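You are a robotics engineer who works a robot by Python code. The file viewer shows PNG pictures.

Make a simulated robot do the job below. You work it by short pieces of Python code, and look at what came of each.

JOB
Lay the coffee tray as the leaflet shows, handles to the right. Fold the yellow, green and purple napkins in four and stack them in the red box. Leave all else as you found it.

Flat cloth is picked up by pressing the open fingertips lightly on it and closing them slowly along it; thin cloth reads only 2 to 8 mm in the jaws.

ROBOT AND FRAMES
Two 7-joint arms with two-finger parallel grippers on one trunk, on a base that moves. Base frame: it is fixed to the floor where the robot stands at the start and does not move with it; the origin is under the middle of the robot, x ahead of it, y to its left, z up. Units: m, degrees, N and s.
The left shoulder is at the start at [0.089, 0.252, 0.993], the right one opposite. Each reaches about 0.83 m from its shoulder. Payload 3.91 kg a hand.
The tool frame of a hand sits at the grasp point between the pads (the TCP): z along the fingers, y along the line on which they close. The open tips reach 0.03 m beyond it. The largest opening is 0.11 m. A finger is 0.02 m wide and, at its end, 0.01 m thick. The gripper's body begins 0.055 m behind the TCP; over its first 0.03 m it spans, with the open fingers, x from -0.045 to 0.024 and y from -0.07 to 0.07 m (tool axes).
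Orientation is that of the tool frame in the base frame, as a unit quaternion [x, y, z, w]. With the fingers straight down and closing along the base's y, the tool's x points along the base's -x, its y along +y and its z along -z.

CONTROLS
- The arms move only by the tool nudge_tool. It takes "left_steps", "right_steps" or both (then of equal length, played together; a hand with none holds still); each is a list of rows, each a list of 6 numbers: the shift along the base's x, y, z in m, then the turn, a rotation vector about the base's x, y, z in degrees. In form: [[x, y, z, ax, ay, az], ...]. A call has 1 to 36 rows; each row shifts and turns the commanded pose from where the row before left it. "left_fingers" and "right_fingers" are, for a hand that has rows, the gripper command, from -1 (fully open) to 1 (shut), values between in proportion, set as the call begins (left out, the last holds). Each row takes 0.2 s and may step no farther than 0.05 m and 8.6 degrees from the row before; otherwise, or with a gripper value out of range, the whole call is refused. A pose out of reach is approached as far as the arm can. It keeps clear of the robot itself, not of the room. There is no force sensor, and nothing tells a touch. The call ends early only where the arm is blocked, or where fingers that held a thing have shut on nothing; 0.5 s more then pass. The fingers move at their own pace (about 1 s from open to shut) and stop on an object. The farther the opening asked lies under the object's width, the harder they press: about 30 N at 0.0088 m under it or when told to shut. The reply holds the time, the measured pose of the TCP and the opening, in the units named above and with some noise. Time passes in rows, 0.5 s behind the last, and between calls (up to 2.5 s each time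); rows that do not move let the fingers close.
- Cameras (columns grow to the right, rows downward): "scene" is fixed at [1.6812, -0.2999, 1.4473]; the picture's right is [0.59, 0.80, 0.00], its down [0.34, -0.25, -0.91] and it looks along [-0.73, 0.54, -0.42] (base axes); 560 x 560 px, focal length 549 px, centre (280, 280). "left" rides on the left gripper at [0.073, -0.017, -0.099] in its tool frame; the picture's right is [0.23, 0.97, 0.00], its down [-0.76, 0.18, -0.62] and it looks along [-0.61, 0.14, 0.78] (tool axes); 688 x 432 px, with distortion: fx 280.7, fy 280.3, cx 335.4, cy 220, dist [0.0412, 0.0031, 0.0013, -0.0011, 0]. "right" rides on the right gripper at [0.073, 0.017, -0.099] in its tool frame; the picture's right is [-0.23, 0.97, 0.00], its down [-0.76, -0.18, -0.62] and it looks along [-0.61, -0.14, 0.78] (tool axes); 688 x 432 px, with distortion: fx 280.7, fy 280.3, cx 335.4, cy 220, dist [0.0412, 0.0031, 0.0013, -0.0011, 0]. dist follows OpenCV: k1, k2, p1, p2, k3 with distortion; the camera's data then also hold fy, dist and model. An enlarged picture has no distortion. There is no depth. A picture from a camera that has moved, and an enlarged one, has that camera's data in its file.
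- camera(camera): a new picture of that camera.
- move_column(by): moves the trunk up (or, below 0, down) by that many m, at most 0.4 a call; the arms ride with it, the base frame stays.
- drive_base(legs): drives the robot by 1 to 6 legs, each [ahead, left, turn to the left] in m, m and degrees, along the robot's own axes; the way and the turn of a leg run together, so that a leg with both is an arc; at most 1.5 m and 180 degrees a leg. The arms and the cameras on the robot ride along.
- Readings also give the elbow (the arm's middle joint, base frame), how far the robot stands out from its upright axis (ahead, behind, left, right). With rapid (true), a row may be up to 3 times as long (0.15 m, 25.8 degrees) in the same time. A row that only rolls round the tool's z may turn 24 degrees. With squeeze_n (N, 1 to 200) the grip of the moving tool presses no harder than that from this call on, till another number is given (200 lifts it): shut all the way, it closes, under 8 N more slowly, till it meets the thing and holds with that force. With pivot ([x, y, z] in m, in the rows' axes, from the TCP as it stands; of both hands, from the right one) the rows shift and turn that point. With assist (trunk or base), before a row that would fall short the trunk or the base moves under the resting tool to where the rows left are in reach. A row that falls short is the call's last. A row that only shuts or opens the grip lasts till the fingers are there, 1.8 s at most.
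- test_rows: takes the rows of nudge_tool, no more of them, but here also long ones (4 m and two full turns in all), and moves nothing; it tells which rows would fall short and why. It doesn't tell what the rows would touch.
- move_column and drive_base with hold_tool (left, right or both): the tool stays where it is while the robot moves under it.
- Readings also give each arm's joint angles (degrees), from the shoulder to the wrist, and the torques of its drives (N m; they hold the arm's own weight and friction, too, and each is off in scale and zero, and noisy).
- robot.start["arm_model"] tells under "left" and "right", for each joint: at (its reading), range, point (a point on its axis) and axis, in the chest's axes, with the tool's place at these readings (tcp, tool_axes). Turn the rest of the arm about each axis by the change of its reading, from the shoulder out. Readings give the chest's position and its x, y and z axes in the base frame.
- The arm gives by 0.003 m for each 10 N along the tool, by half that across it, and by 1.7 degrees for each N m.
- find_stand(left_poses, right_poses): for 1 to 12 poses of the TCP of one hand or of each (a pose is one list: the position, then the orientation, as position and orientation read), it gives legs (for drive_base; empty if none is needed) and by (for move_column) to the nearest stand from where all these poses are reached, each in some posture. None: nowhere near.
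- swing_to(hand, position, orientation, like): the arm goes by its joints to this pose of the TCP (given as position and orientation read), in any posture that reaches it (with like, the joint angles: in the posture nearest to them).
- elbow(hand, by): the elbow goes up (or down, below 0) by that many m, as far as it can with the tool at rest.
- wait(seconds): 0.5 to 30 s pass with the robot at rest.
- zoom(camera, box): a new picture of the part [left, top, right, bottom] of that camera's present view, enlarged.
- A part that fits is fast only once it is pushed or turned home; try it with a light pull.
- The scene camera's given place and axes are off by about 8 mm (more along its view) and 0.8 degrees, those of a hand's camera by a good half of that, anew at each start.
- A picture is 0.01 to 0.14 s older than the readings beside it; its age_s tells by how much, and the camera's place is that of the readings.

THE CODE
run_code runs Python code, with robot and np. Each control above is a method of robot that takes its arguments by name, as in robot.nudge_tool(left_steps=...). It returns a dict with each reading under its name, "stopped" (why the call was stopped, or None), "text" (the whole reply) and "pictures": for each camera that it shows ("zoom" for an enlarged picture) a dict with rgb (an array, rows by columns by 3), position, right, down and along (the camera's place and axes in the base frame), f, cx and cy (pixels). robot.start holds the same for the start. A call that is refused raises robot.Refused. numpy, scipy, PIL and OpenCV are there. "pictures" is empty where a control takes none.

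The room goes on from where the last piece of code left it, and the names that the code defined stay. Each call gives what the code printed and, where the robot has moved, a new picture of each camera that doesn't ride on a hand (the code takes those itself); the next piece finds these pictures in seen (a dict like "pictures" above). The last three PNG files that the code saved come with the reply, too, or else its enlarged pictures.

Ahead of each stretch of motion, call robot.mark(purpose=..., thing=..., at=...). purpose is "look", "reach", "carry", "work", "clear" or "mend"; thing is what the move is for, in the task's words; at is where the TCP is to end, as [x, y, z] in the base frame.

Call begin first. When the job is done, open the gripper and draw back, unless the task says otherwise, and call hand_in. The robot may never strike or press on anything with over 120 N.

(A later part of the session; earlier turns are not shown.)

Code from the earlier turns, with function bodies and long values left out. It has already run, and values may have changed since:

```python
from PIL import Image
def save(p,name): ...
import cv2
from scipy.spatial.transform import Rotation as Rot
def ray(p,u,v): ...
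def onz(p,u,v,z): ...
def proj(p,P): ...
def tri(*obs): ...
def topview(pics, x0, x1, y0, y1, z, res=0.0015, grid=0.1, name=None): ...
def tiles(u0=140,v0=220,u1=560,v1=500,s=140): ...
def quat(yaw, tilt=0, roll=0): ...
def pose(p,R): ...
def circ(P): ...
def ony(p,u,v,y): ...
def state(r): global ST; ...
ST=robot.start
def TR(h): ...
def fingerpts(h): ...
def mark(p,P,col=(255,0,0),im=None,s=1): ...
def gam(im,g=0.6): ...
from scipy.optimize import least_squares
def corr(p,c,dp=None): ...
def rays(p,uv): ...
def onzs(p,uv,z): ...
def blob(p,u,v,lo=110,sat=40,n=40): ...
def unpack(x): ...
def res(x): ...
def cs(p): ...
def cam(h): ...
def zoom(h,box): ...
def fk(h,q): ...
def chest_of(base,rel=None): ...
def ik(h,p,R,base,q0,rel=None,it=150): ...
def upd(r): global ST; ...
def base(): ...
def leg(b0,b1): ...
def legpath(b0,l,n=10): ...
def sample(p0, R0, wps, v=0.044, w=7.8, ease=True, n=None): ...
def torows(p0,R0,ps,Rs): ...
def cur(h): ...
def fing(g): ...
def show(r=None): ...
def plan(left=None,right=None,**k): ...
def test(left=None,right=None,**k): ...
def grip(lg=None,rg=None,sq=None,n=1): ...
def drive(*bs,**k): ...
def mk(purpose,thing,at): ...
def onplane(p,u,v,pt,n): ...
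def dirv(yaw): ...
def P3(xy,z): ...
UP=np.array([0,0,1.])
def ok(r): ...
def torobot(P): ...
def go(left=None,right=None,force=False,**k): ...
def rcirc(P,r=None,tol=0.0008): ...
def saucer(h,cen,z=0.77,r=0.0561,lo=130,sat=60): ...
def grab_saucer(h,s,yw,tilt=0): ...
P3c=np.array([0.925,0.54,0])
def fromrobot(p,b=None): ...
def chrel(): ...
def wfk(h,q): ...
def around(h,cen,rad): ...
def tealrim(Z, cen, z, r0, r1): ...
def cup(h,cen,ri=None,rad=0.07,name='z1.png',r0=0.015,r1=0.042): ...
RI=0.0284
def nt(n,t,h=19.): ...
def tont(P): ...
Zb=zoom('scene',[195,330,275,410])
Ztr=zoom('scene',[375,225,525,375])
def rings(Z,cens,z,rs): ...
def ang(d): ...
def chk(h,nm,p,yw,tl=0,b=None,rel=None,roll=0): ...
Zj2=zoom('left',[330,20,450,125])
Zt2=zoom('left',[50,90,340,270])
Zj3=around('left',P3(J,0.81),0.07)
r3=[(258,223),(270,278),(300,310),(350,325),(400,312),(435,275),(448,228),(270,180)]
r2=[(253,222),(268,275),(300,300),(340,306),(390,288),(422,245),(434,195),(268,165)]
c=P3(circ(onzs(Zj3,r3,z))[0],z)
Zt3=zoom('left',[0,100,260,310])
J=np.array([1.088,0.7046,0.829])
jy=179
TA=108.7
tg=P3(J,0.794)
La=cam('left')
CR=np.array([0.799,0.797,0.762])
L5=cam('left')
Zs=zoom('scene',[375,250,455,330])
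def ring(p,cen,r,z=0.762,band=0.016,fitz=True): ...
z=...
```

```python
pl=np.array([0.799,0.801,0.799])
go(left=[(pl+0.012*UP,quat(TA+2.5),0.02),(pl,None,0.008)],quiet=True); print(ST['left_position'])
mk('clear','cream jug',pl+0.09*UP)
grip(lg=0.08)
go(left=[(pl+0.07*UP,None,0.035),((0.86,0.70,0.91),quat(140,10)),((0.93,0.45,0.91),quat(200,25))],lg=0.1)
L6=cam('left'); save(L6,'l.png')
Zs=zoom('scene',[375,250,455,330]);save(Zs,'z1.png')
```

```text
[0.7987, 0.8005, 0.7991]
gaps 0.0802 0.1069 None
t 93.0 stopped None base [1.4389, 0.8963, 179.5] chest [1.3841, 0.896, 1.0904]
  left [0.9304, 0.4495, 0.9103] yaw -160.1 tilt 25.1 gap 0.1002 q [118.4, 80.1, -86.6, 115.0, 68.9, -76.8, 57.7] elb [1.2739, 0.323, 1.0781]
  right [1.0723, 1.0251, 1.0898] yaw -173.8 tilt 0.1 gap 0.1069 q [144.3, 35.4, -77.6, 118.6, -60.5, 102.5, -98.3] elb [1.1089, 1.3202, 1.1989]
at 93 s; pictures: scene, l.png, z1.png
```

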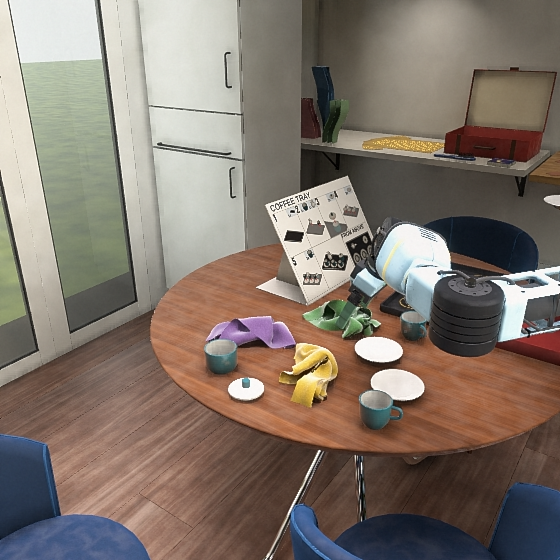

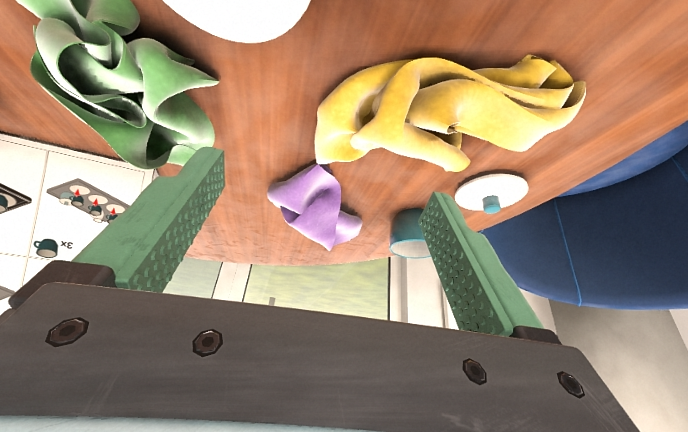

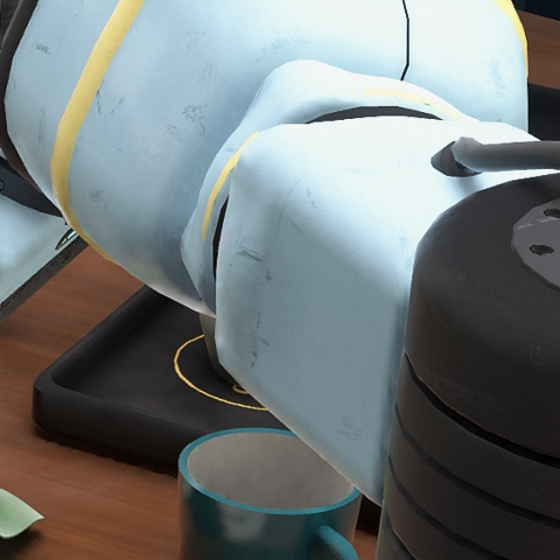

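```python
B=np.array([0.747,0.2115,0.809]); by=218; bt=30
mk('reach','sugar bowl',P3(B,0.795))
drive(np.array([1.352,0.885,180.]))
def zt_(R): return R.apply([0,0,1.])
Rb=quat(by,bt)
go(left=[(P3(B,0.795)-0.075*zt_(Rb)+0.01*UP,Rb)],lg=0.105)
b_,Zb2,uvb=cup('left',B,r0=0.02,r1=0.05,rad=0.08)
uvs=tealrim(Zb,B,B[2],0.02,0.05)
for z in (0.805,0.81,0.815): print(z,rcirc(onzs(Zb2,uvb,z),tol=.0005),rcirc(onzs(Zb,uvs,z),tol=.0005))
L7=cam('left'); save(L7,'l.png')
```

```text
t 94.7 stopped None base [1.3582, 0.8833, 180.2] chest [1.2981, 0.8848, 1.0905]
  left [0.8479, 0.4341, 0.9099] yaw -159.6 tilt 25.0 gap 0.1002 q [118.4, 79.9, -86.6, 114.7, 69.0, -76.8, 57.6] elb [1.1919, 0.311, 1.0781]
  right [0.9854, 1.0109, 1.0898] yaw -173.2 tilt 0.1 gap 0.1069 q [144.3, 35.4, -77.6, 118.6, -60.5, 102.5, -98.3] elb [1.0192, 1.3061, 1.199]
stands out [0.55, 0.31, 0.64, 0.49]
t 96.4 stopped None base [1.358, 0.8833, 180.2] chest [1.2976, 0.8848, 1.0907]
  left [0.7762, 0.2346, 0.8699] yaw -142.1 tilt 29.7 gap 0.1051 q [114.1, 73.3, -88.6, 73.1, 69.4, -61.5, 43.9] elb [1.156, 0.3231, 1.066]
  right [0.9849, 1.0108, 1.0896] yaw -173.2 tilt 0.1 gap 0.1069 q [144.2, 35.5, -77.7, 118.7, -60.5, 102.5, -98.3] elb [1.0192, 1.3069, 1.199]
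rim inner (array([0.7531, 0.2163]), np.float64(0.032552634242346536), np.float64(0.0001911773176597718), 90)
0.805 (array([0.7492, 0.2125]), np.float64(0.0338324831206681), np.float64(0.00019869370093459477), 90) (array([0.7411, 0.2145]), np.float64(0.03402965887221098), np.float64(0.00019595129664155483), 85)
0.81 (array([0.7541, 0.2173]), np.float64(0.03223267202274865), np.float64(0.00018929822184105325), 90) (array([0.7483, 0.2105]), np.float64(0.033766040005460476), np.float64(0.00019443331319801251), 85)
0.815 (array([0.759, 0.222]), np.float64(0.030632860924828986), np.float64(0.00017990274274752127), 90) (array([0.7555, 0.2065]), np.float64(0.03351237570950362), np.float64(0.0002089428385737611), 86)
at 96 s; pictures: scene, z1.png, l.png
```

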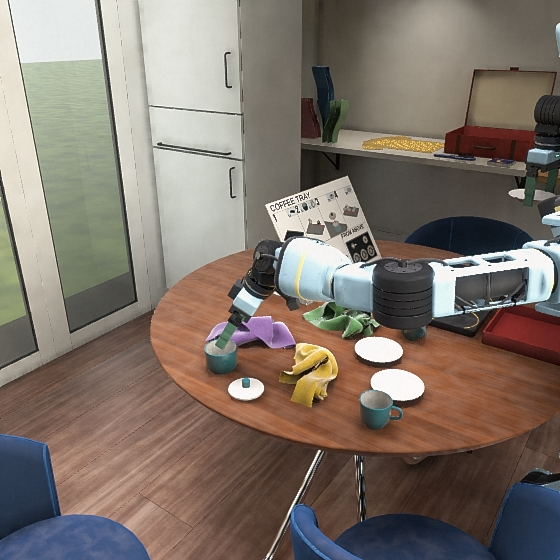

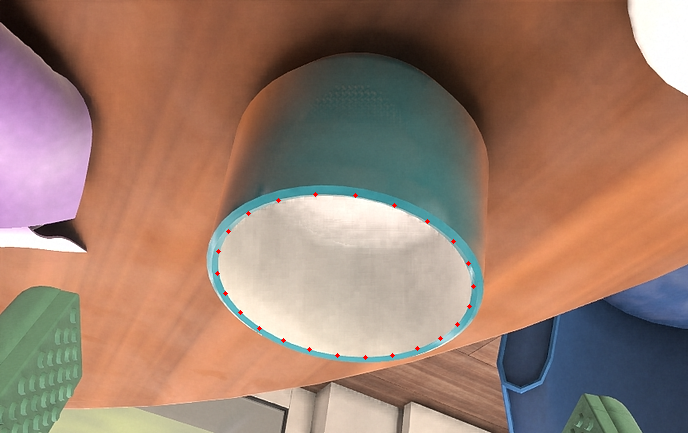

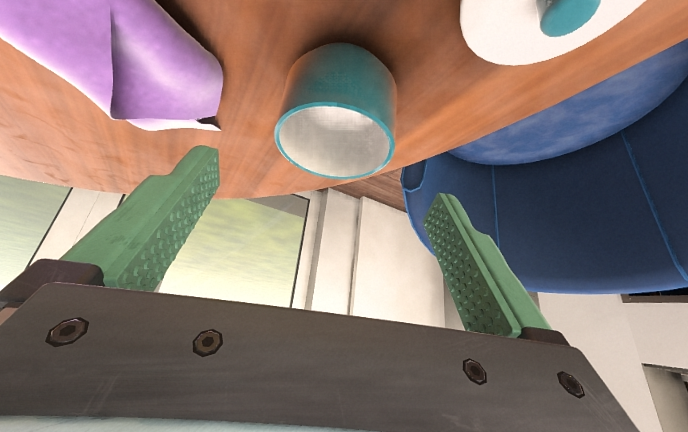

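```python
B=np.array([0.7492,0.2125,0.805]); BRI=0.0339
SU=np.array([0.7275,1.009,0.7585])
tg=P3(B,0.792); Rs=quat(147,bt)
carry=[(tg+np.array([0.01,0.008,0.07]),None,0.03),((0.80,0.55,0.91),quat(187,bt)),((0.76,0.90,0.905),quat(155,bt)),(P3(SU,0.84),Rs)]
test(left=[(tg,None)]+carry+[(P3(SU,0.797),None)])
go(left=[(tg-0.035*zt_(Rb),None,0.03),(tg,None,0.018)],quiet=True)
grip(lg=0.0); assert 0.068<ST['left_finger_gap']<0.078
mk('carry','sugar bowl',P3(SU,0.797))
go(left=carry)
L8=cam('left'); save(L8,'l.png')
ring(L8,SU,0.0418,0.7585);ring(L8,(0.838,1.063),0.0595,0.7585)
```

```text
26 rows: every row is in reach
gaps 0.0734 0.1069 None
t 103.9 stopped None base [1.358, 0.8832, 180.2] chest [1.2978, 0.885, 1.0903]
  left [0.7277, 1.0094, 0.8398] yaw -212.8 tilt 30.0 gap 0.0734 q [112.5, -4.2, -90.8, 62.3, 63.8, -61.7, 39.6] elb [0.954, 0.6879, 1.03]
  right [0.9845, 1.0108, 1.0898] yaw -173.2 tilt 0.1 gap 0.1069 q [144.3, 35.4, -77.6, 118.6, -60.4, 102.5, -98.3] elb [1.0189, 1.3061, 1.199]
ring (array([0.7285, 1.0099]), np.float64(0.0416388868380222), np.float64(0.0004742676662360062), 896) -> z 0.7580 [0.7282 1.01  ]
ring (array([0.8365, 1.0661]), np.float64(0.0574747103673999), np.float64(0.0005314014059571474), 526) -> z 0.7542 [0.8369 1.0697]
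at 104 s; pictures: scene, l.png
```

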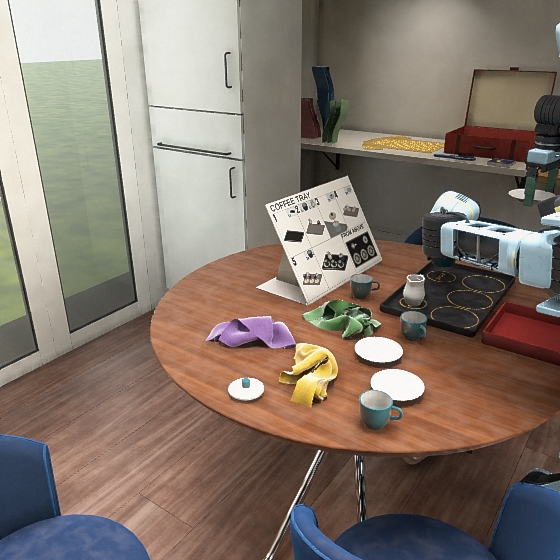

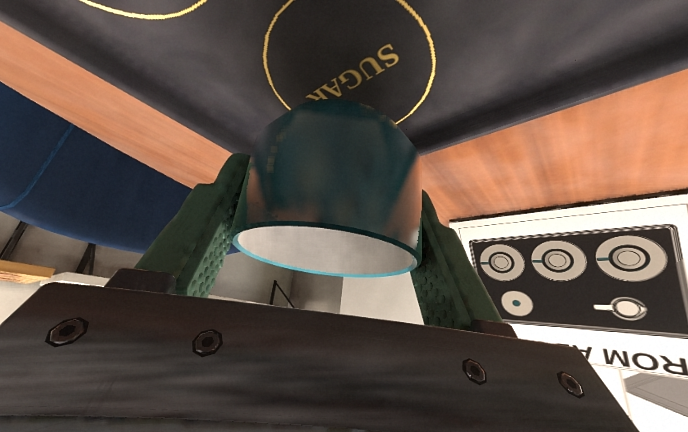

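```python
pl=np.array([0.7283,1.010,0.797])
go(left=[(pl+0.012*UP,None,0.02),(pl,None,0.008)],quiet=True); print(ST['left_position'])
mk('clear','sugar bowl',pl-0.08*zt_(Rs))
grip(lg=0.098)
go(left=[(pl-0.08*zt_(Rs)+0.01*UP,None,0.03)],quiet=True)
Bp,_,_=cup('left',P3(pl,0.81),BRI,r0=0.02,r1=0.05,rad=0.08,name='z2.png')
LD=np.array([0.857,0.208,0.763]); Rl=quat(225,30)
mk('reach','lid',P3(LD,0.785))
go(left=[((0.80,0.88,0.91),quat(158,30)),((0.87,0.52,0.905),quat(195,30)),(P3(LD,0.79)-0.05*zt_(Rl)+0.005*UP,Rl)],lg=0.05)
L9=cam('left'); Zld=around('left',P3(LD,0.77),0.055); Image.fromarray(np.vstack([L9['rgb'],Zld['rgb']])).save('l.png')
```

```text
[0.7275, 1.0098, 0.7977]
gaps 0.0982 0.1069 None
rim inner (array([0.7226, 1.0053]), np.float64(0.03394975478896444), np.float64(0.00013332648966071363), 87)
 -> z 0.8102 (array([0.7228, 1.0052]), np.float64(0.03389999999999526), np.float64(0.0001331310941004882), 87)
t 111.1 stopped None base [1.358, 0.8833, 180.2] chest [1.2976, 0.885, 1.0897]
  left [0.8736, 0.2251, 0.8376] yaw -135.1 tilt 29.8 gap 0.0498 q [105.0, 88.5, -86.5, 92.2, 63.4, -59.2, 58.6] elb [1.2419, 0.3012, 1.0699]
  right [0.9846, 1.0109, 1.0898] yaw -173.2 tilt 0.1 gap 0.1069 q [144.4, 35.4, -77.6, 118.6, -60.4, 102.6, -98.3] elb [1.0191, 1.3059, 1.1991]
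at 111 s; pictures: scene, z2.png, l.png
```

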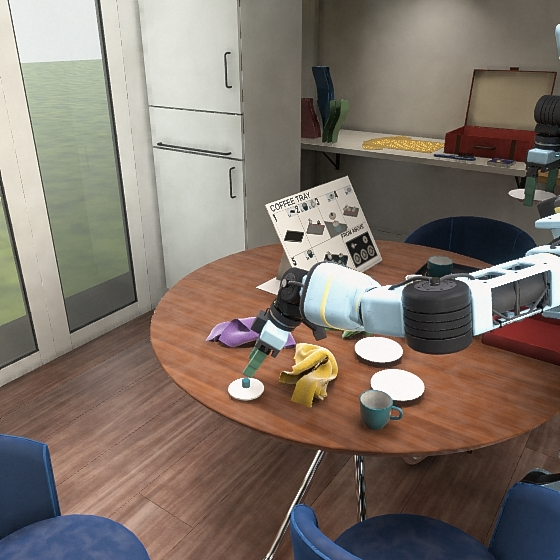

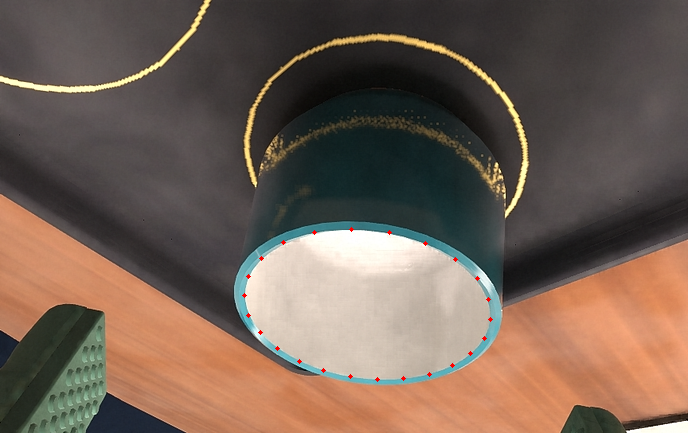

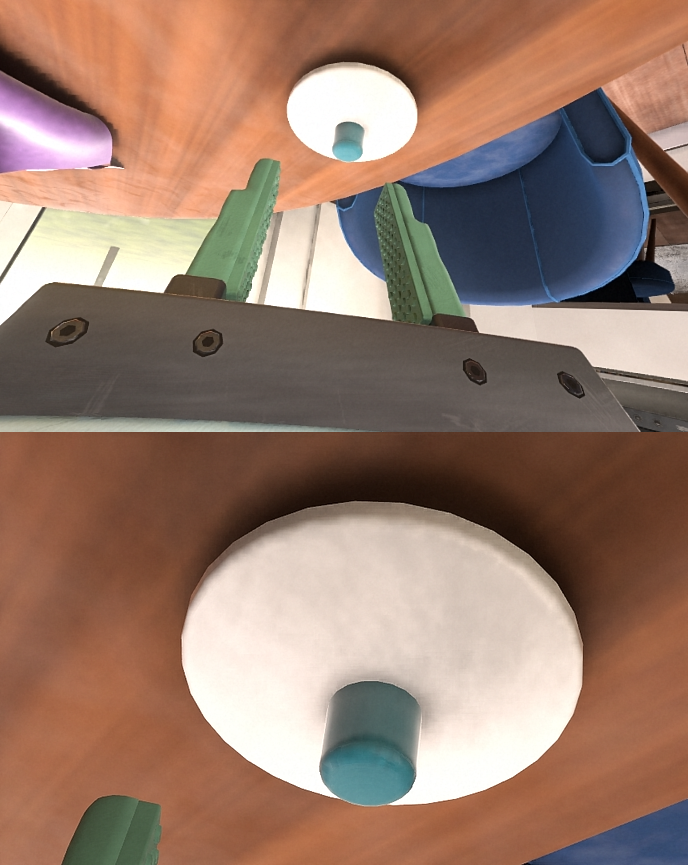

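```python
c=blob(Zld,300,180,140,70,150)
for z in (0.761,0.764,0.767): print(z,rcirc(onzs(Zld,c,z),0.038,tol=.0004))
kb=[(329,272),(340,257),(370,249),(400,255),(417,272)]; kt=[(320,335),(330,358),(370,373),(405,362),(417,338)]
for z in (0.763,0.766,0.769): print('kb',z,circ(onzs(Zld,kb,z)))
for z in (0.78,0.784,0.788): print('kt',z,circ(onzs(Zld,kt,z)))
print(tri((Zld,368,343),(Zb,357,354)),tri((Zld,374,277),(Zb,357,392)))
```

```text
0.761 (array([0.8613, 0.2019]), np.float64(0.03830462034572719), np.float64(0.00017454952772855045), 113)
0.764 (array([0.8633, 0.2047]), np.float64(0.03733483047438702), np.float64(0.00017433234170091357), 113)
0.767 (array([0.8653, 0.2076]), np.float64(0.03635197059731097), np.float64(0.00017119579889817745), 114)
kb 0.763 (array([0.8585, 0.1986]), np.float64(0.00904655991106059), np.float64(8.212319751830149e-05))
kb 0.766 (array([0.8606, 0.2016]), np.float64(0.008811258932174097), np.float64(7.998717355428105e-05))
kb 0.769 (array([0.8627, 0.2045]), np.float64(0.008575957953313342), np.float64(7.785114958956399e-05))
kt 0.78 (array([0.8603, 0.2008]), np.float64(0.00921955701416375), np.float64(0.0002875935672020791))
kt 0.784 (array([0.8635, 0.2053]), np.float64(0.008844550661336548), np.float64(0.00027589567167702516))
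kt 0.788 (array([0.8668, 0.2099]), np.float64(0.008469544308505945), np.float64(0.000264197776152984))
(array([0.8616, 0.2045, 0.785 ]), [0.0022743198519555334, 0.0022743198519556474]) (array([0.8613, 0.2047, 0.7707]), [0.002755031990132307, 0.0027550319901323015])
at 111 s; pictures: none, as the robot has not moved
```

```python
LD=np.array([0.8615,0.2025,0.7615])
tip=P3(LD+0.002*dirv(225),0.7745); tg=tip-0.03*zt_(Rl)
go(left=[(tg-0.015*zt_(Rl),None,0.025),(tg,None,0.01)],lg=0.04,quiet=True)
grip(lg=0.0); assert 0.012<ST['left_finger_gap']<0.022
lidoff=Rl.inv().apply(LD-tg)
lp=P3(Bp,Bp[2]+0.0025)-Rs.apply(lidoff)
mk('carry','lid',lp)
go(left=[(tg+np.array([0.0,0.01,0.07]),None,0.03),((0.85,0.55,0.915),quat(192,30)),((0.77,0.90,0.92),quat(155,30)),(lp+0.045*UP,Rs)])
L10=cam('left'); save(L10,'l.png')
Zs=zoom('scene',[400,225,480,305]);save(Zs,'z1.png')
```

```text
gaps 0.0162 0.1069 None
t 117.9 stopped None base [1.358, 0.8832, 180.2] chest [1.2975, 0.8849, 1.0892]
  left [0.7333, 0.9983, 0.8956] yaw -212.9 tilt 30.2 gap 0.0162 q [114.8, -1.1, -83.7, 68.8, 63.0, -69.6, 39.2] elb [0.9499, 0.6702, 1.045]
  right [0.9846, 1.0107, 1.0898] yaw -173.2 tilt 0.1 gap 0.1069 q [144.5, 35.4, -77.5, 118.5, -60.3, 102.7, -98.3] elb [1.0191, 1.3059, 1.1991]
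at 118 s; pictures: scene, l.png, z1.png
```

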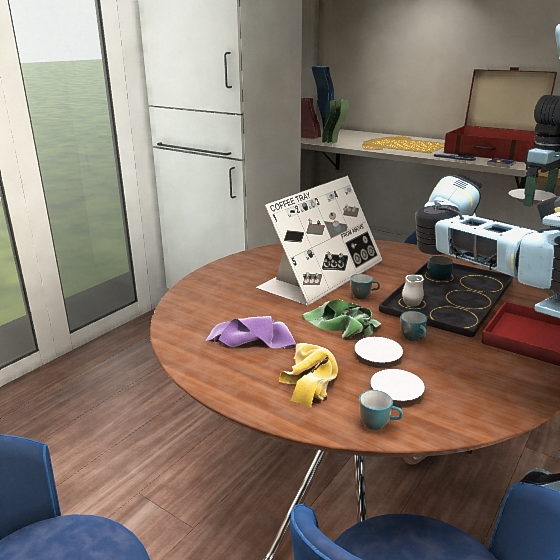

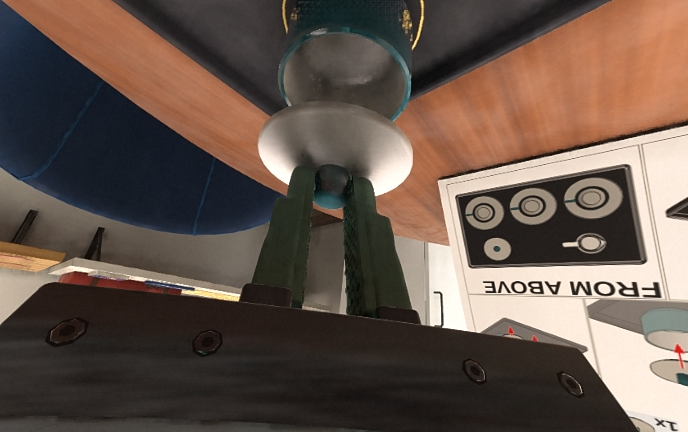

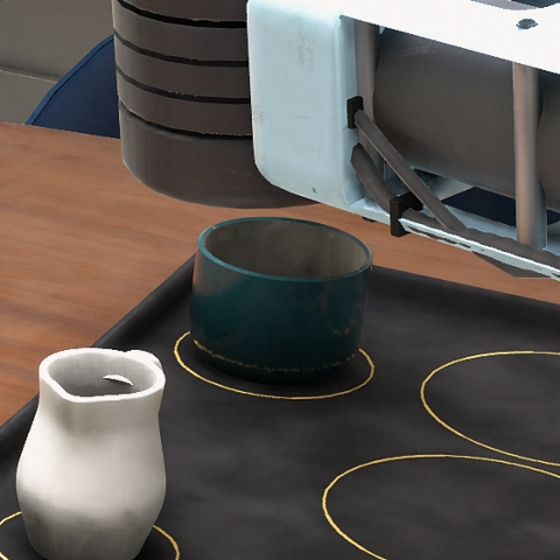

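```python
Zq1=zoom('left',[235,0,445,215]); Image.fromarray(gam(Zq1['rgb'],.7)).save('z1.png')
uv=tealrim(Zq1,Bp,Bp[2],0.02,0.05)
f=rcirc(onzs(Zq1,uv,Bp[2]),BRI,tol=.0005); print(f)
print(Zq1['rgb'].shape)
print(ring(Zs,SU,0.0418,0.7595), rcirc(onzs(Zs,tealrim(Zs,(0.722,1.007),0.811,0.02,0.05),0.811),BRI,tol=.0006))
```

```text
(array([0.7226, 1.0053]), np.float64(0.03398530255790171), np.float64(0.00019362075353260554), 37)
(433, 688, 3)
ring (array([0.716 , 1.0049]), np.float64(0.0418144886177201), np.float64(0.0005300117799502325), 623) -> z 0.7597 [0.7163 1.0045]
[0.7163 1.0045 0.7597] (array([0.7129, 1.0086]), np.float64(0.035883300415113215), np.float64(0.00023828308300752972), 31)
at 118 s; pictures: z1.png
```

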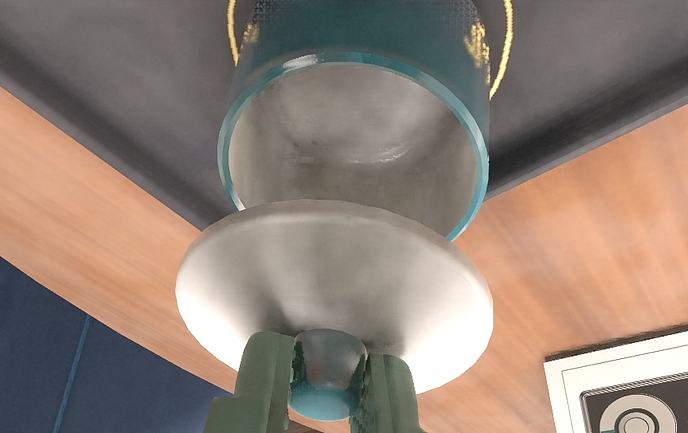

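```python
lo=[(176,290),(190,250),(230,215),(290,199),(360,205),(430,228),(475,265),(494,310),(485,355),(450,380),(200,345)]
p,R=TR('left'); exp=p+R.apply(lidoff); print('expected',exp)
for z in (exp[2]-.002,exp[2],exp[2]+.002,exp[2]+.004): print(round(z,4),circ(onzs(Zq1,lo,z)))
```

```text
expected [0.7222 1.0054 0.8567]
0.8547 (array([0.7207, 1.0058]), np.float64(0.040079821742965996), np.float64(0.0008304173755616217))
0.8567 (array([0.7234, 1.0045]), np.float64(0.03908553698297237), np.float64(0.0008098167015807168))
0.8587 (array([0.7262, 1.0031]), np.float64(0.03809125222304123), np.float64(0.0007892160275997422))
0.8607 (array([0.729 , 1.0018]), np.float64(0.03709696746302797), np.float64(0.0007686153536189047))
at 118 s; pictures: none, as the robot has not moved
```

```python
def fit3d(obs,c0,r,n0=(0,0)):
    def f(x):
        n=Rot.from_rotvec([x[3],x[4],0]).apply(UP); out=[]
        for p,uv in obs:
            d=rays(p,uv); o=p['position']; P=o+d*(((x[:3]-o)@n)/(d@n))[:,None]
            out+=list(np.linalg.norm(P-x[:3],axis=1)-r)
        return np.array(out)
    s=least_squares(f,np.r_[c0,n0],x_scale=[.001,.001,.001,.02,.02],loss='soft_l1',f_scale=0.0004)
    return s.x[:3],np.degrees(s.x[3:]),np.std(s.fun)
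print(fit3d([(Zq1,lo)],exp,0.0383))
c=blob(Zld,300,180,140,70,150); c=c[c[:,1]<330]; print(fit3d([(Zld,c)],LD,0.0383))
for z in (0.860,0.862,0.864): print(circ(onzs(Zq1,[(294,340),(305,331),(325,329),(350,334),(366,348)],z)))
print(mark(Zq1,[exp]).shape)
im=gam(Zq1['rgb'],.7).copy(); mark(Zq1,[exp+0.0383*dirv(a) for a in range(0,360,10)],im=im); mark(Zq1,[exp+0.009*dirv(a)+0.0055*UP for a in range(0,360,30)],im=im,col=(255,255,0)); Image.fromarray(im).save('z1.png')
```

```text
(array([0.7225, 1.005 , 0.8564]), array([1.6268, 3.4475]), np.float64(0.00040037453925744767))
(array([0.8614, 0.2036, 0.7561]), array([ 9.3582, -3.1339]), np.float64(0.010549246800602033))
(array([0.7178, 1.0075]), np.float64(0.00940341126480941), np.float64(0.0001013215822804816))
(array([0.7208, 1.006 ]), np.float64(0.009153593563059262), np.float64(9.862980116816842e-05))
(array([0.7238, 1.0045]), np.float64(0.008903775861291353), np.float64(9.593802005671435e-05))
(433, 688, 3)
at 118 s; pictures: z1.png
```

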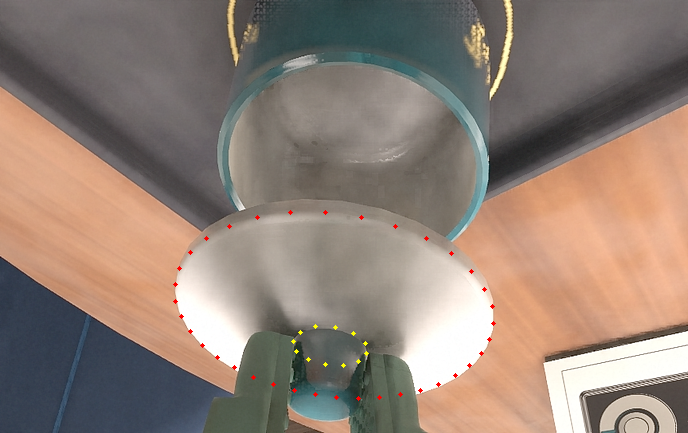

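```python
go(left=[(lp+0.012*UP,None,0.02),(lp+0.001*UP,None,0.005)],quiet=True); print(ST['left_position'],lp)
La=cam('left')
mk('clear','lid',lp-0.06*zt_(Rs))
grip(lg=0.04)
go(left=[(lp-0.06*zt_(Rs)+0.01*UP,None,0.03)],quiet=True)
Lb=cam('left'); Image.fromarray(gam(np.vstack([La['rgb'],Lb['rgb']]),.8)).save('l.png')
Zs=zoom('scene',[400,225,480,305]);Image.fromarray(gam(Zs['rgb'],.8)).save('z1.png')
```

```text
[0.7329, 0.9985, 0.8518] [0.7337 0.9981 0.8516]
gaps 0.0402 0.1069 None
at 121 s; pictures: scene, l.png, z1.png
```

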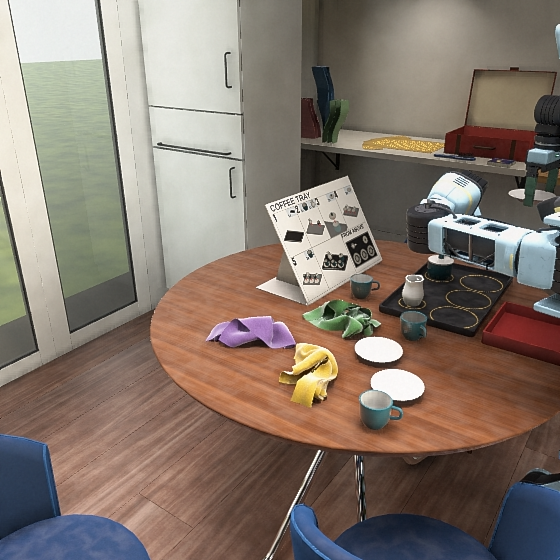

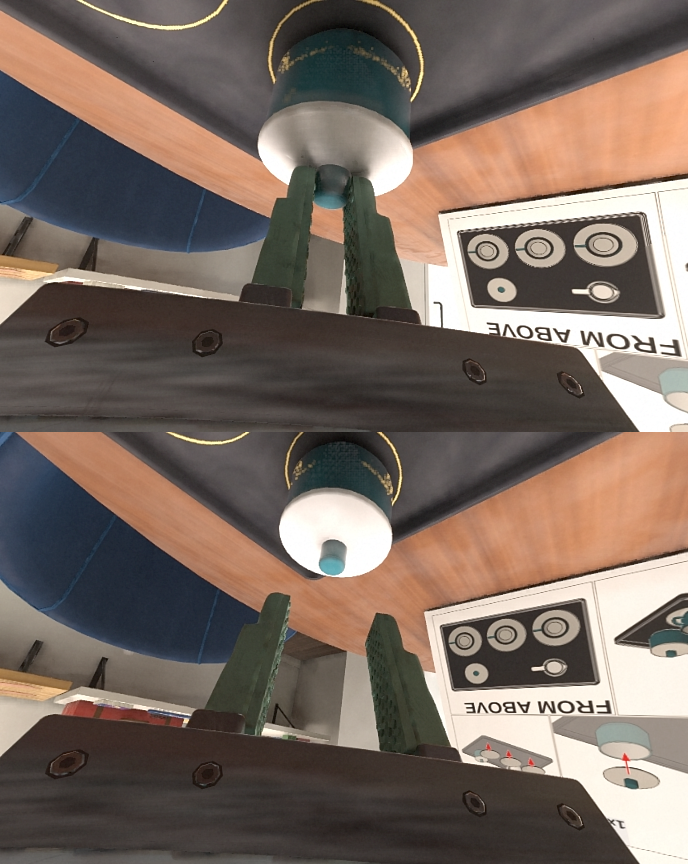

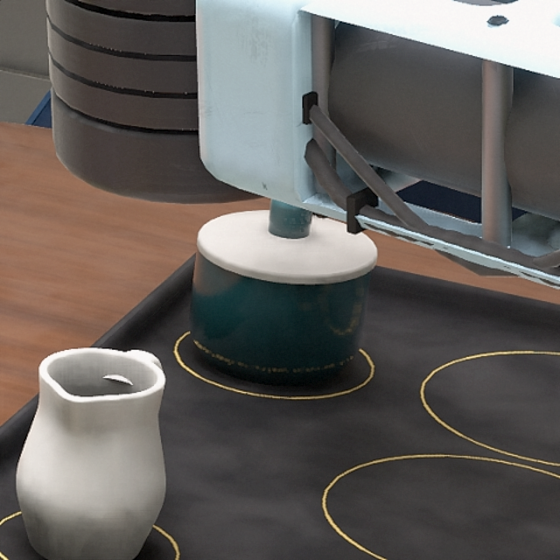

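```python
S3=np.array([0.834,1.060,0.7585]); S2=S3-0.1275*dirv(TA); S1=S3-0.255*dirv(TA)
mk('carry','saucer',P3(S3-0.02*dirv(TA),0.794))
yl=55
go(left=[((0.83,0.80,0.92),quat(115,12)),((0.89,0.56,0.885),quat(70)),(P3(P3c-0.045*dirv(yl),0.825),quat(yl))],
   right=[((0.93,1.06,0.98),quat(155)),(P3(S3-0.02*dirv(TA),0.85),quat(TA))],lg=0.11)
R9=cam('right'); save(R9,'r.png')
s3=ring(R9,S3,0.0595,0.7585); ring(R9,S2,0.0595,0.7585)
sp=saucer('left',P3c,lo=150)
```

```text
t 124.4 stopped None base [1.358, 0.8833, 180.2] chest [1.2977, 0.8851, 1.0904]
  left [0.8991, 0.5031, 0.8244] yaw 55.0 tilt 0.3 gap 0.1101 q [107.2, 71.7, -85.1, 112.2, 82.6, -83.7, -84.2] elb [1.1499, 0.3261, 1.0512]
  right [0.8407, 1.0416, 0.85] yaw -251.4 tilt 0.2 gap 0.1069 q [121.8, 35.7, -97.7, 101.5, -91.0, 82.5, -42.8] elb [0.9939, 1.307, 1.0789]
ring (array([0.8306, 1.0609]), np.float64(0.06095374494965687), np.float64(0.0005625973951277935), 401) -> z 0.7631 [0.8309 1.0587]
ring (array([0.8749, 0.9384]), np.float64(0.061087587889391594), np.float64(0.0005692179152346573), 422) -> z 0.7635 [0.8741 0.9392]
saucer (array([0.9264, 0.5333]), np.float64(0.055192524017678206), np.float64(0.0003709777637235933), 150) -> z 0.7676 (array([0.9274, 0.535 ]), np.float64(0.05610000000000604), np.float64(0.0003770773834917865), 150)
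at 124 s; pictures: scene, r.png, z1.png
```

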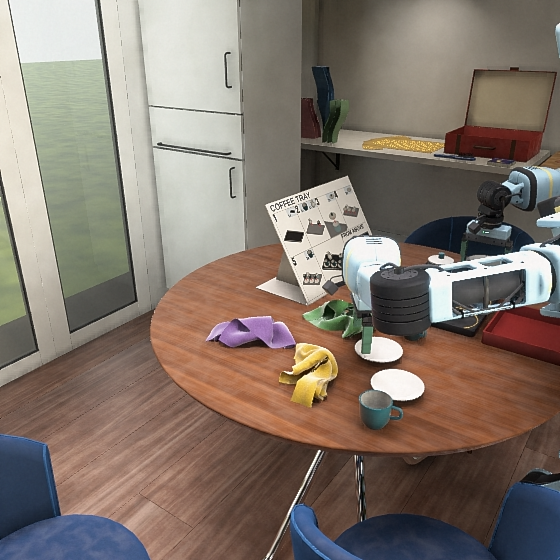

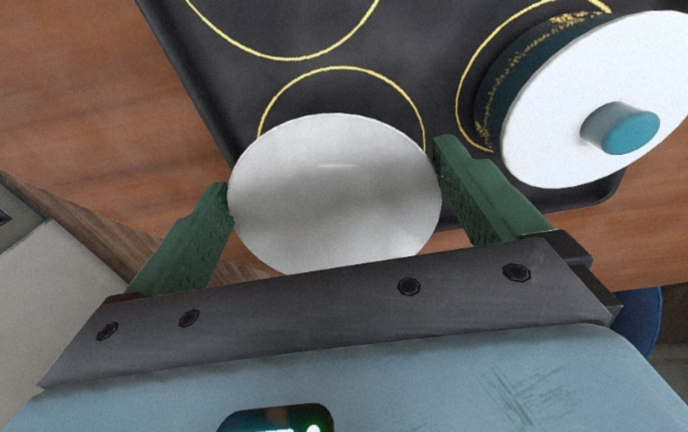

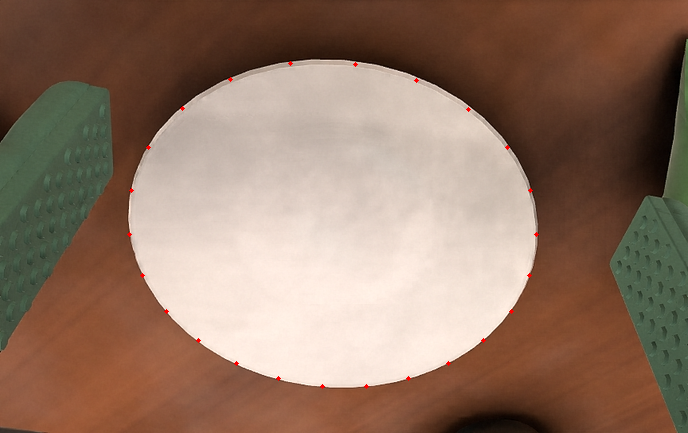

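```python
TA=109.7
p,R=TR('right'); sh=saucer('right',p+0.02*dirv(108.6)-0.019*UP,z=p[2]-0.019,lo=60,sat=35); offR=R.inv().apply(sh-p); print(offR)
assert np.linalg.norm(offR-np.array([-0.021,0,0.019]))<0.006
wv=dirv(TA-90)
plR=P3(s3-0.001*wv,s3[2]+0.0165)-quat(TA).apply(offR); print(plR)
tgL=sp-0.019*dirv(yl)+0.019*UP
go(right=[(plR+0.015*UP,quat(TA),0.02),(plR,None,0.008)],left=[(sp-0.037*dirv(yl)+0.022*UP,quat(yl),0.02),(tgL,None,0.009)])
grip(lg=0.0,rg=0.11); assert 0.104<ST['left_finger_gap']<0.1095
La=cam('left');Ra=cam('right'); Image.fromarray(np.vstack([La['rgb'],Ra['rgb']])).save('l.png')
```

```text
saucer (array([0.8348, 1.0605]), np.float64(0.0563411855098381), np.float64(0.0002550587409670996), 114) -> z 0.8315 (array([0.8349, 1.0601]), np.float64(0.05609999999998279), np.float64(0.00025396688477128174), 114)
[-0.0194 -0.0004  0.0184]
[0.8361 1.0399 0.798 ]
t 125.8 stopped None base [1.3579, 0.8833, 180.2] chest [1.2975, 0.885, 1.0901]
  left [0.9158, 0.5198, 0.7863] yaw 55.0 tilt 0.3 gap 0.1101 q [104.4, 71.2, -89.1, 115.2, 78.4, -78.8, -79.7] elb [1.149, 0.3281, 1.0408]
  right [0.836, 1.0397, 0.798] yaw -250.5 tilt 0.1 gap 0.1069 q [117.6, 33.9, -101.0, 98.1, -94.7, 77.7, -44.6] elb [0.9891, 1.2978, 1.0563]
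gaps 0.107 0.1101 None
at 127 s; pictures: scene, z1.png, l.png
```

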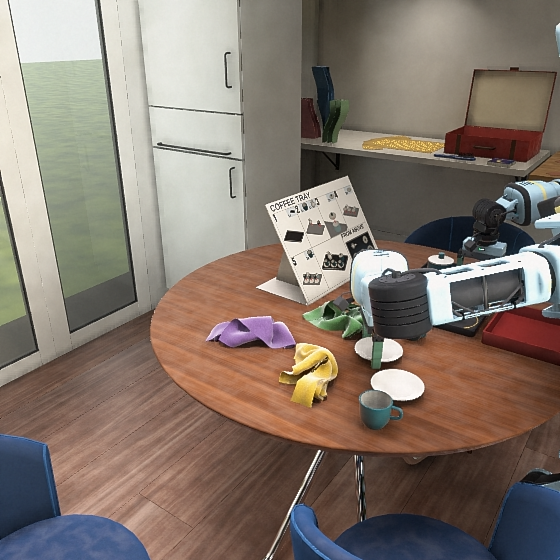

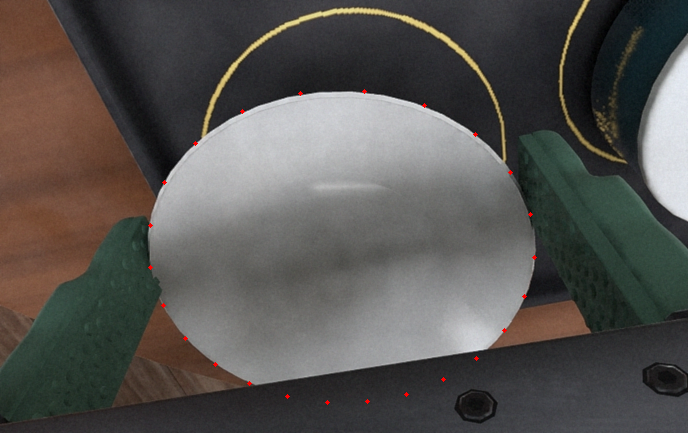

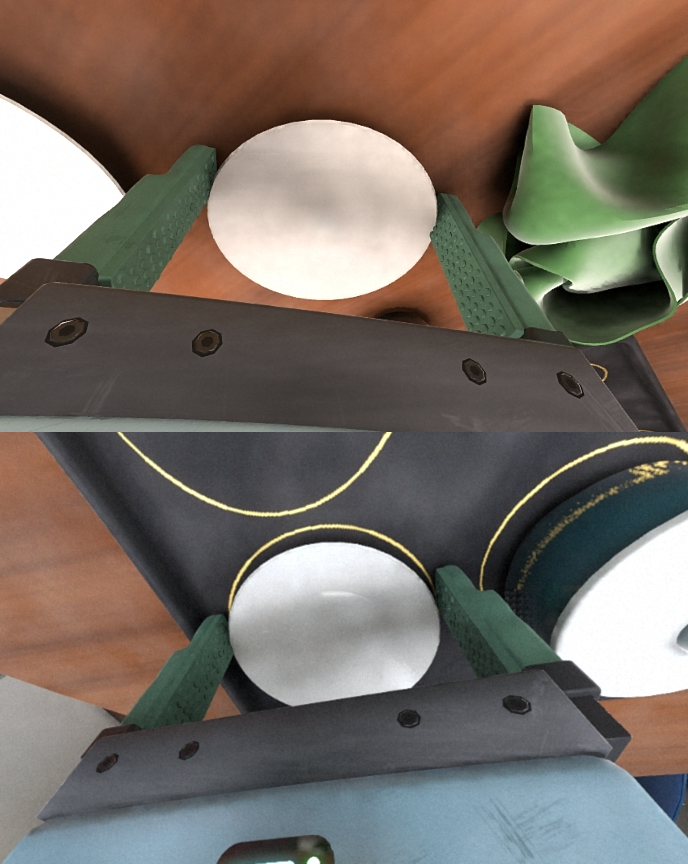

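```python
go(right=[(plR-0.013*dirv(TA)+0.002*UP,None,0.01),(plR-0.025*dirv(TA)+0.06*UP,None,0.03),((0.93,1.10,0.95),quat(135))],
   left=[(tgL+0.03*UP,None,0.02),((0.925,0.56,0.88),quat(68),0.025)],quiet=True)
S2=np.array([0.876,0.939,0.7585]); S1=S2-0.1275*dirv(TA)
mk('carry','saucer',P3(S2-0.02*dirv(TA),0.794))
go(left=[((0.915,0.78,0.885),quat(98)),(P3(S2-0.02*dirv(TA),0.845),quat(TA))])
def saucer_aim(h,S):
    p_=cam(h); save(p_,'l.png'); s=ring(p_,S,0.0595,0.7585)
    p,R=TR(h); sh=saucer(h,p+0.02*dirv(TA)-0.019*UP,z=p[2]-0.019,lo=70,sat=45); off=R.inv().apply(sh-p); print(off)
    pl=P3(s-0.001*wv,s[2]+0.0165)-quat(TA).apply(off); print(pl); return pl,off
pl,off=saucer_aim('left',S2)
```

```text
t 131.4 stopped None base [1.358, 0.8832, 180.2] chest [1.2973, 0.8847, 1.0891]
  left [0.882, 0.9203, 0.8444] yaw -250.6 tilt 0.2 gap 0.107 q [113.0, 7.7, -87.8, 90.7, 82.0, -91.1, 12.3] elb [0.9491, 0.619, 1.0319]
  right [0.9302, 1.0996, 0.9498] yaw -225.1 tilt 0.0 gap 0.1101 q [132.5, 51.9, -91.7, 123.2, -80.2, 92.2, -63.6] elb [1.057, 1.3811, 1.1231]
ring (array([0.8772, 0.9423]), np.float64(0.05977368937422242), np.float64(0.0004958563199344413), 384) -> z 0.7593 [0.8774 0.9419]
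saucer (array([0.8751, 0.9386]), np.float64(0.05665321917828218), np.float64(0.0003024244581901208), 100) -> z 0.8265 (array([0.8755, 0.9378]), np.float64(0.056100000000003564), np.float64(0.00029947128072414125), 100)
[-0.0186  0.0004  0.018 ]
[0.8831 0.9242 0.7938]
at 131 s; pictures: scene, l.png, z1.png
```

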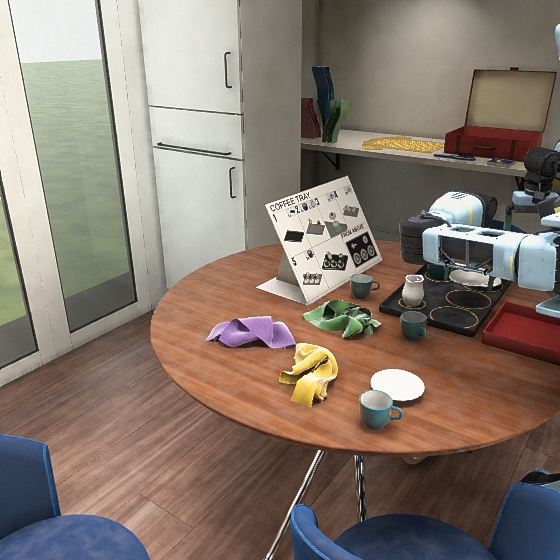

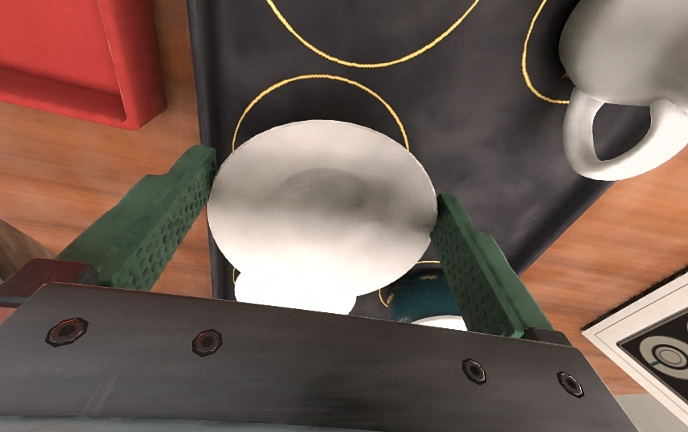

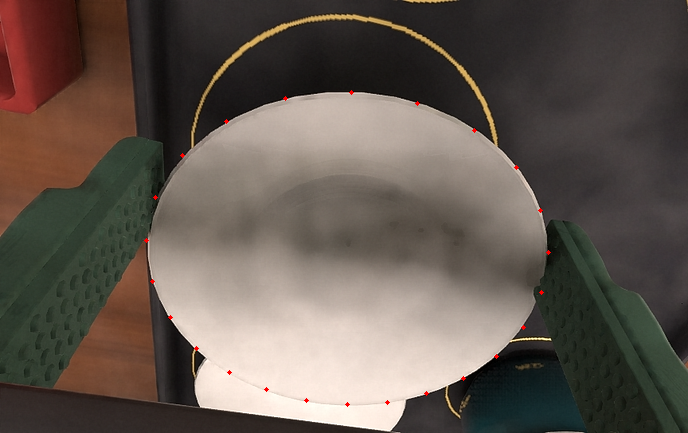

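```python
def put_saucer(h,pl):
    go(**{h:[(pl+0.015*UP,quat(TA),0.02),(pl,None,0.008)]},quiet=True); print(ST[h+'_position'])
    mk('clear','saucer',pl-0.025*dirv(TA)+0.06*UP)
    grip(**{h[0]+'g':0.11})
    return [(pl-0.013*dirv(TA)+0.002*UP,None,0.01),(pl-0.025*dirv(TA)+0.065*UP,None,0.03)]
out=put_saucer('left',pl)
yl=30; P2c=np.array([1.051,0.467,0])
mk('reach','saucer',P3(P2c-0.019*dirv(yl),0.787))
go(left=out+[((0.95,0.66,0.885),quat(72)),(P3(P2c-0.045*dirv(yl),0.825),quat(yl))])
sp=saucer('left',P2c,lo=150)
Zs=zoom('scene',[385,235,525,375]);Image.fromarray(gam(Zs['rgb'],.8)).save('z2.png')
```

```text
[0.8825, 0.9246, 0.7931]
gaps 0.1101 0.1101 None
t 136.9 stopped None base [1.3579, 0.8833, 180.2] chest [1.2978, 0.8849, 1.0905]
  left [1.0119, 0.4447, 0.8241] yaw 30.3 tilt 0.3 gap 0.1101 q [103.1, 94.7, -86.1, 128.4, 82.2, -77.8, -115.2] elb [1.2772, 0.2991, 1.0809]
  right [0.9303, 1.0998, 0.9497] yaw -225.2 tilt 0.0 gap 0.1101 q [132.3, 52.0, -91.8, 123.2, -80.4, 92.1, -63.6] elb [1.0569, 1.381, 1.124]
saucer (array([1.0501, 0.4637]), np.float64(0.05555572699197851), np.float64(0.0003912328006451826), 150) -> z 0.7686 (array([1.051 , 0.4644]), np.float64(0.05610000000000876), np.float64(0.00039506566297590627), 150)
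at 137 s; pictures: scene, z1.png, z2.png
```

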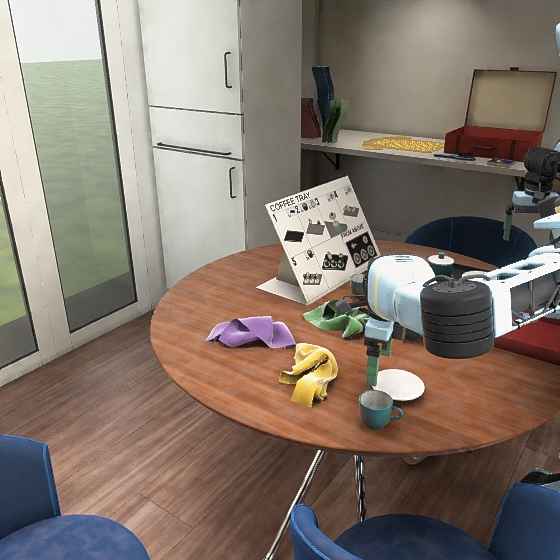

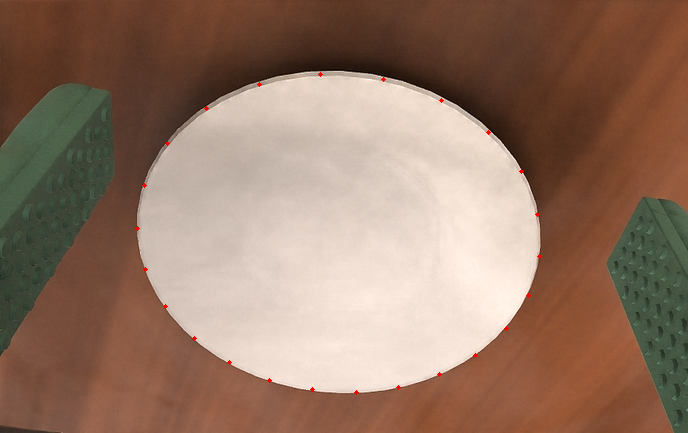

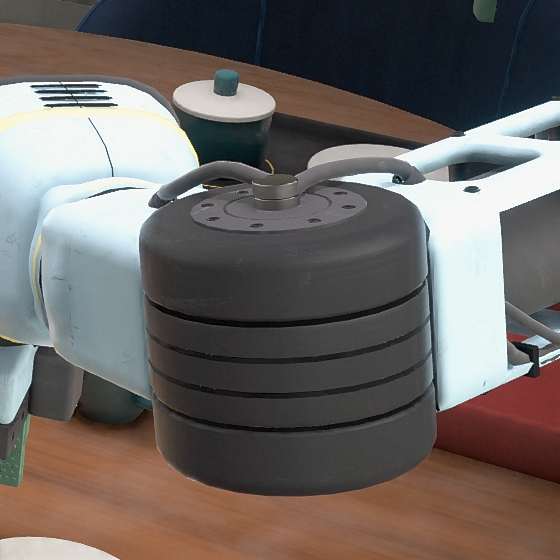

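```python
tg=grab_saucer('left',sp,yl)
mk('carry','saucer',P3(S1-0.02*dirv(TA),0.794))
go(left=[(tg+0.035*UP+np.array([-0.004,0,0]),None,0.025),((0.98,0.58,0.88),quat(62)),((0.94,0.74,0.885),quat(98)),(P3(S1-0.02*dirv(TA),0.845),quat(TA))])
pl,off=saucer_aim('left',S1)
```

```text
gaps 0.1066 0.1101 None
t 142.3 stopped None base [1.358, 0.8832, 180.2] chest [1.2974, 0.8848, 1.0895]
  left [0.9254, 0.8002, 0.8444] yaw -250.5 tilt 0.2 gap 0.1066 q [111.1, 29.3, -86.7, 115.2, 81.1, -92.2, 15.1] elb [0.9789, 0.4961, 1.027]
  right [0.9303, 1.0996, 0.9498] yaw -225.1 tilt 0.0 gap 0.1101 q [132.5, 51.9, -91.7, 123.2, -80.3, 92.2, -63.6] elb [1.057, 1.3811, 1.1231]
ring (array([0.9202, 0.822 ]), np.float64(0.059817884595158036), np.float64(0.00048158033609882776), 739) -> z 0.7594 [0.9204 0.8216]
saucer (array([0.9192, 0.8185]), np.float64(0.05665619805559174), np.float64(0.0003288631456978331), 96) -> z 0.8265 (array([0.9196, 0.8177]), np.float64(0.05610000000001049), np.float64(0.00032563467205381103), 96)
[-0.0184 -0.0005  0.018 ]
[0.9252 0.8038 0.7939]
at 142 s; pictures: scene, l.png, z1.png
```

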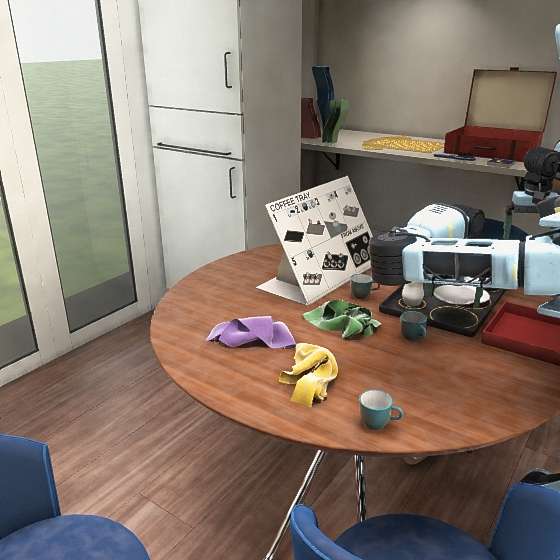

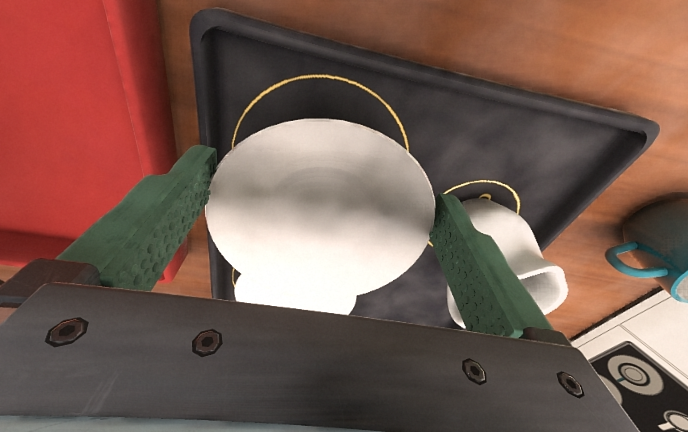

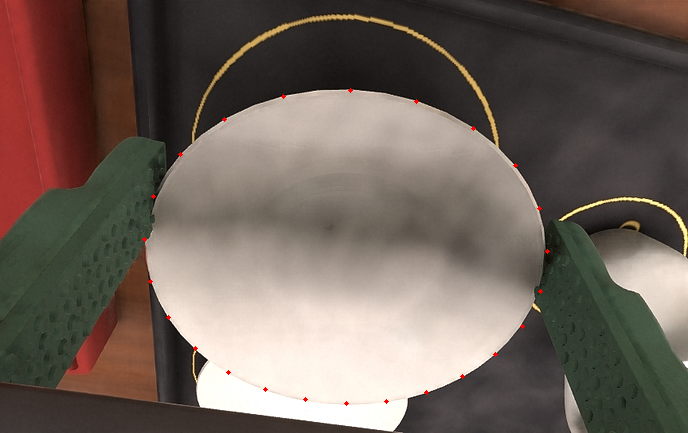

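```python
out=put_saucer('left',pl)
K3n=np.array([1.10,0.35,0.813]); Rk=quat(32,20)
mk('reach','cup',P3(K3n,0.803))
pre=P3(K3n,0.803)-0.072*zt_(Rk)
test(left=out+[((0.99,0.58,0.89),quat(72,8)),(pre,Rk),(P3(K3n,0.803),None),(P3(K3n,0.88),None),((0.95,0.75,0.91),quat(85,20)),(P3(S3,0.89),quat(TA,20))],right=[((1.0,1.17,0.98),quat(165))])
go(left=out+[((0.99,0.58,0.89),quat(72,8)),(pre,Rk)],right=[((1.0,1.17,0.98),quat(165))])
k,Zc,_=cup('left',K3n,RI,rad=0.075)
Zs=zoom('scene',[385,235,525,375]);Image.fromarray(gam(Zs['rgb'],.8)).save('z2.png')
```

```text
[0.9248, 0.8036, 0.7932]
gaps 0.1101 0.1101 None
38 rows: every row is in reach
t 147.8 stopped None base [1.358, 0.8833, 180.2] chest [1.2974, 0.8849, 1.0891]
  left [1.0785, 0.3366, 0.8697] yaw 31.8 tilt 20.2 gap 0.1101 q [106.7, 103.9, -84.0, 109.2, 102.9, -97.3, -142.7] elb [1.3279, 0.303, 1.0951]
  right [1.0003, 1.1706, 0.98] yaw -195.3 tilt 0.1 gap 0.1101 q [136.8, 69.8, -87.3, 135.9, -73.7, 98.0, -97.4] elb [1.1441, 1.4389, 1.118]
rim inner (array([1.0951, 0.3459]), np.float64(0.0284007668399962), np.float64(0.00016101585251615592), 86)
 -> z 0.8130 (array([1.0951, 0.3459]), np.float64(0.02840000000000094), np.float64(0.00016101150497876057), 86)
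at 148 s; pictures: scene, z1.png, z2.png
```

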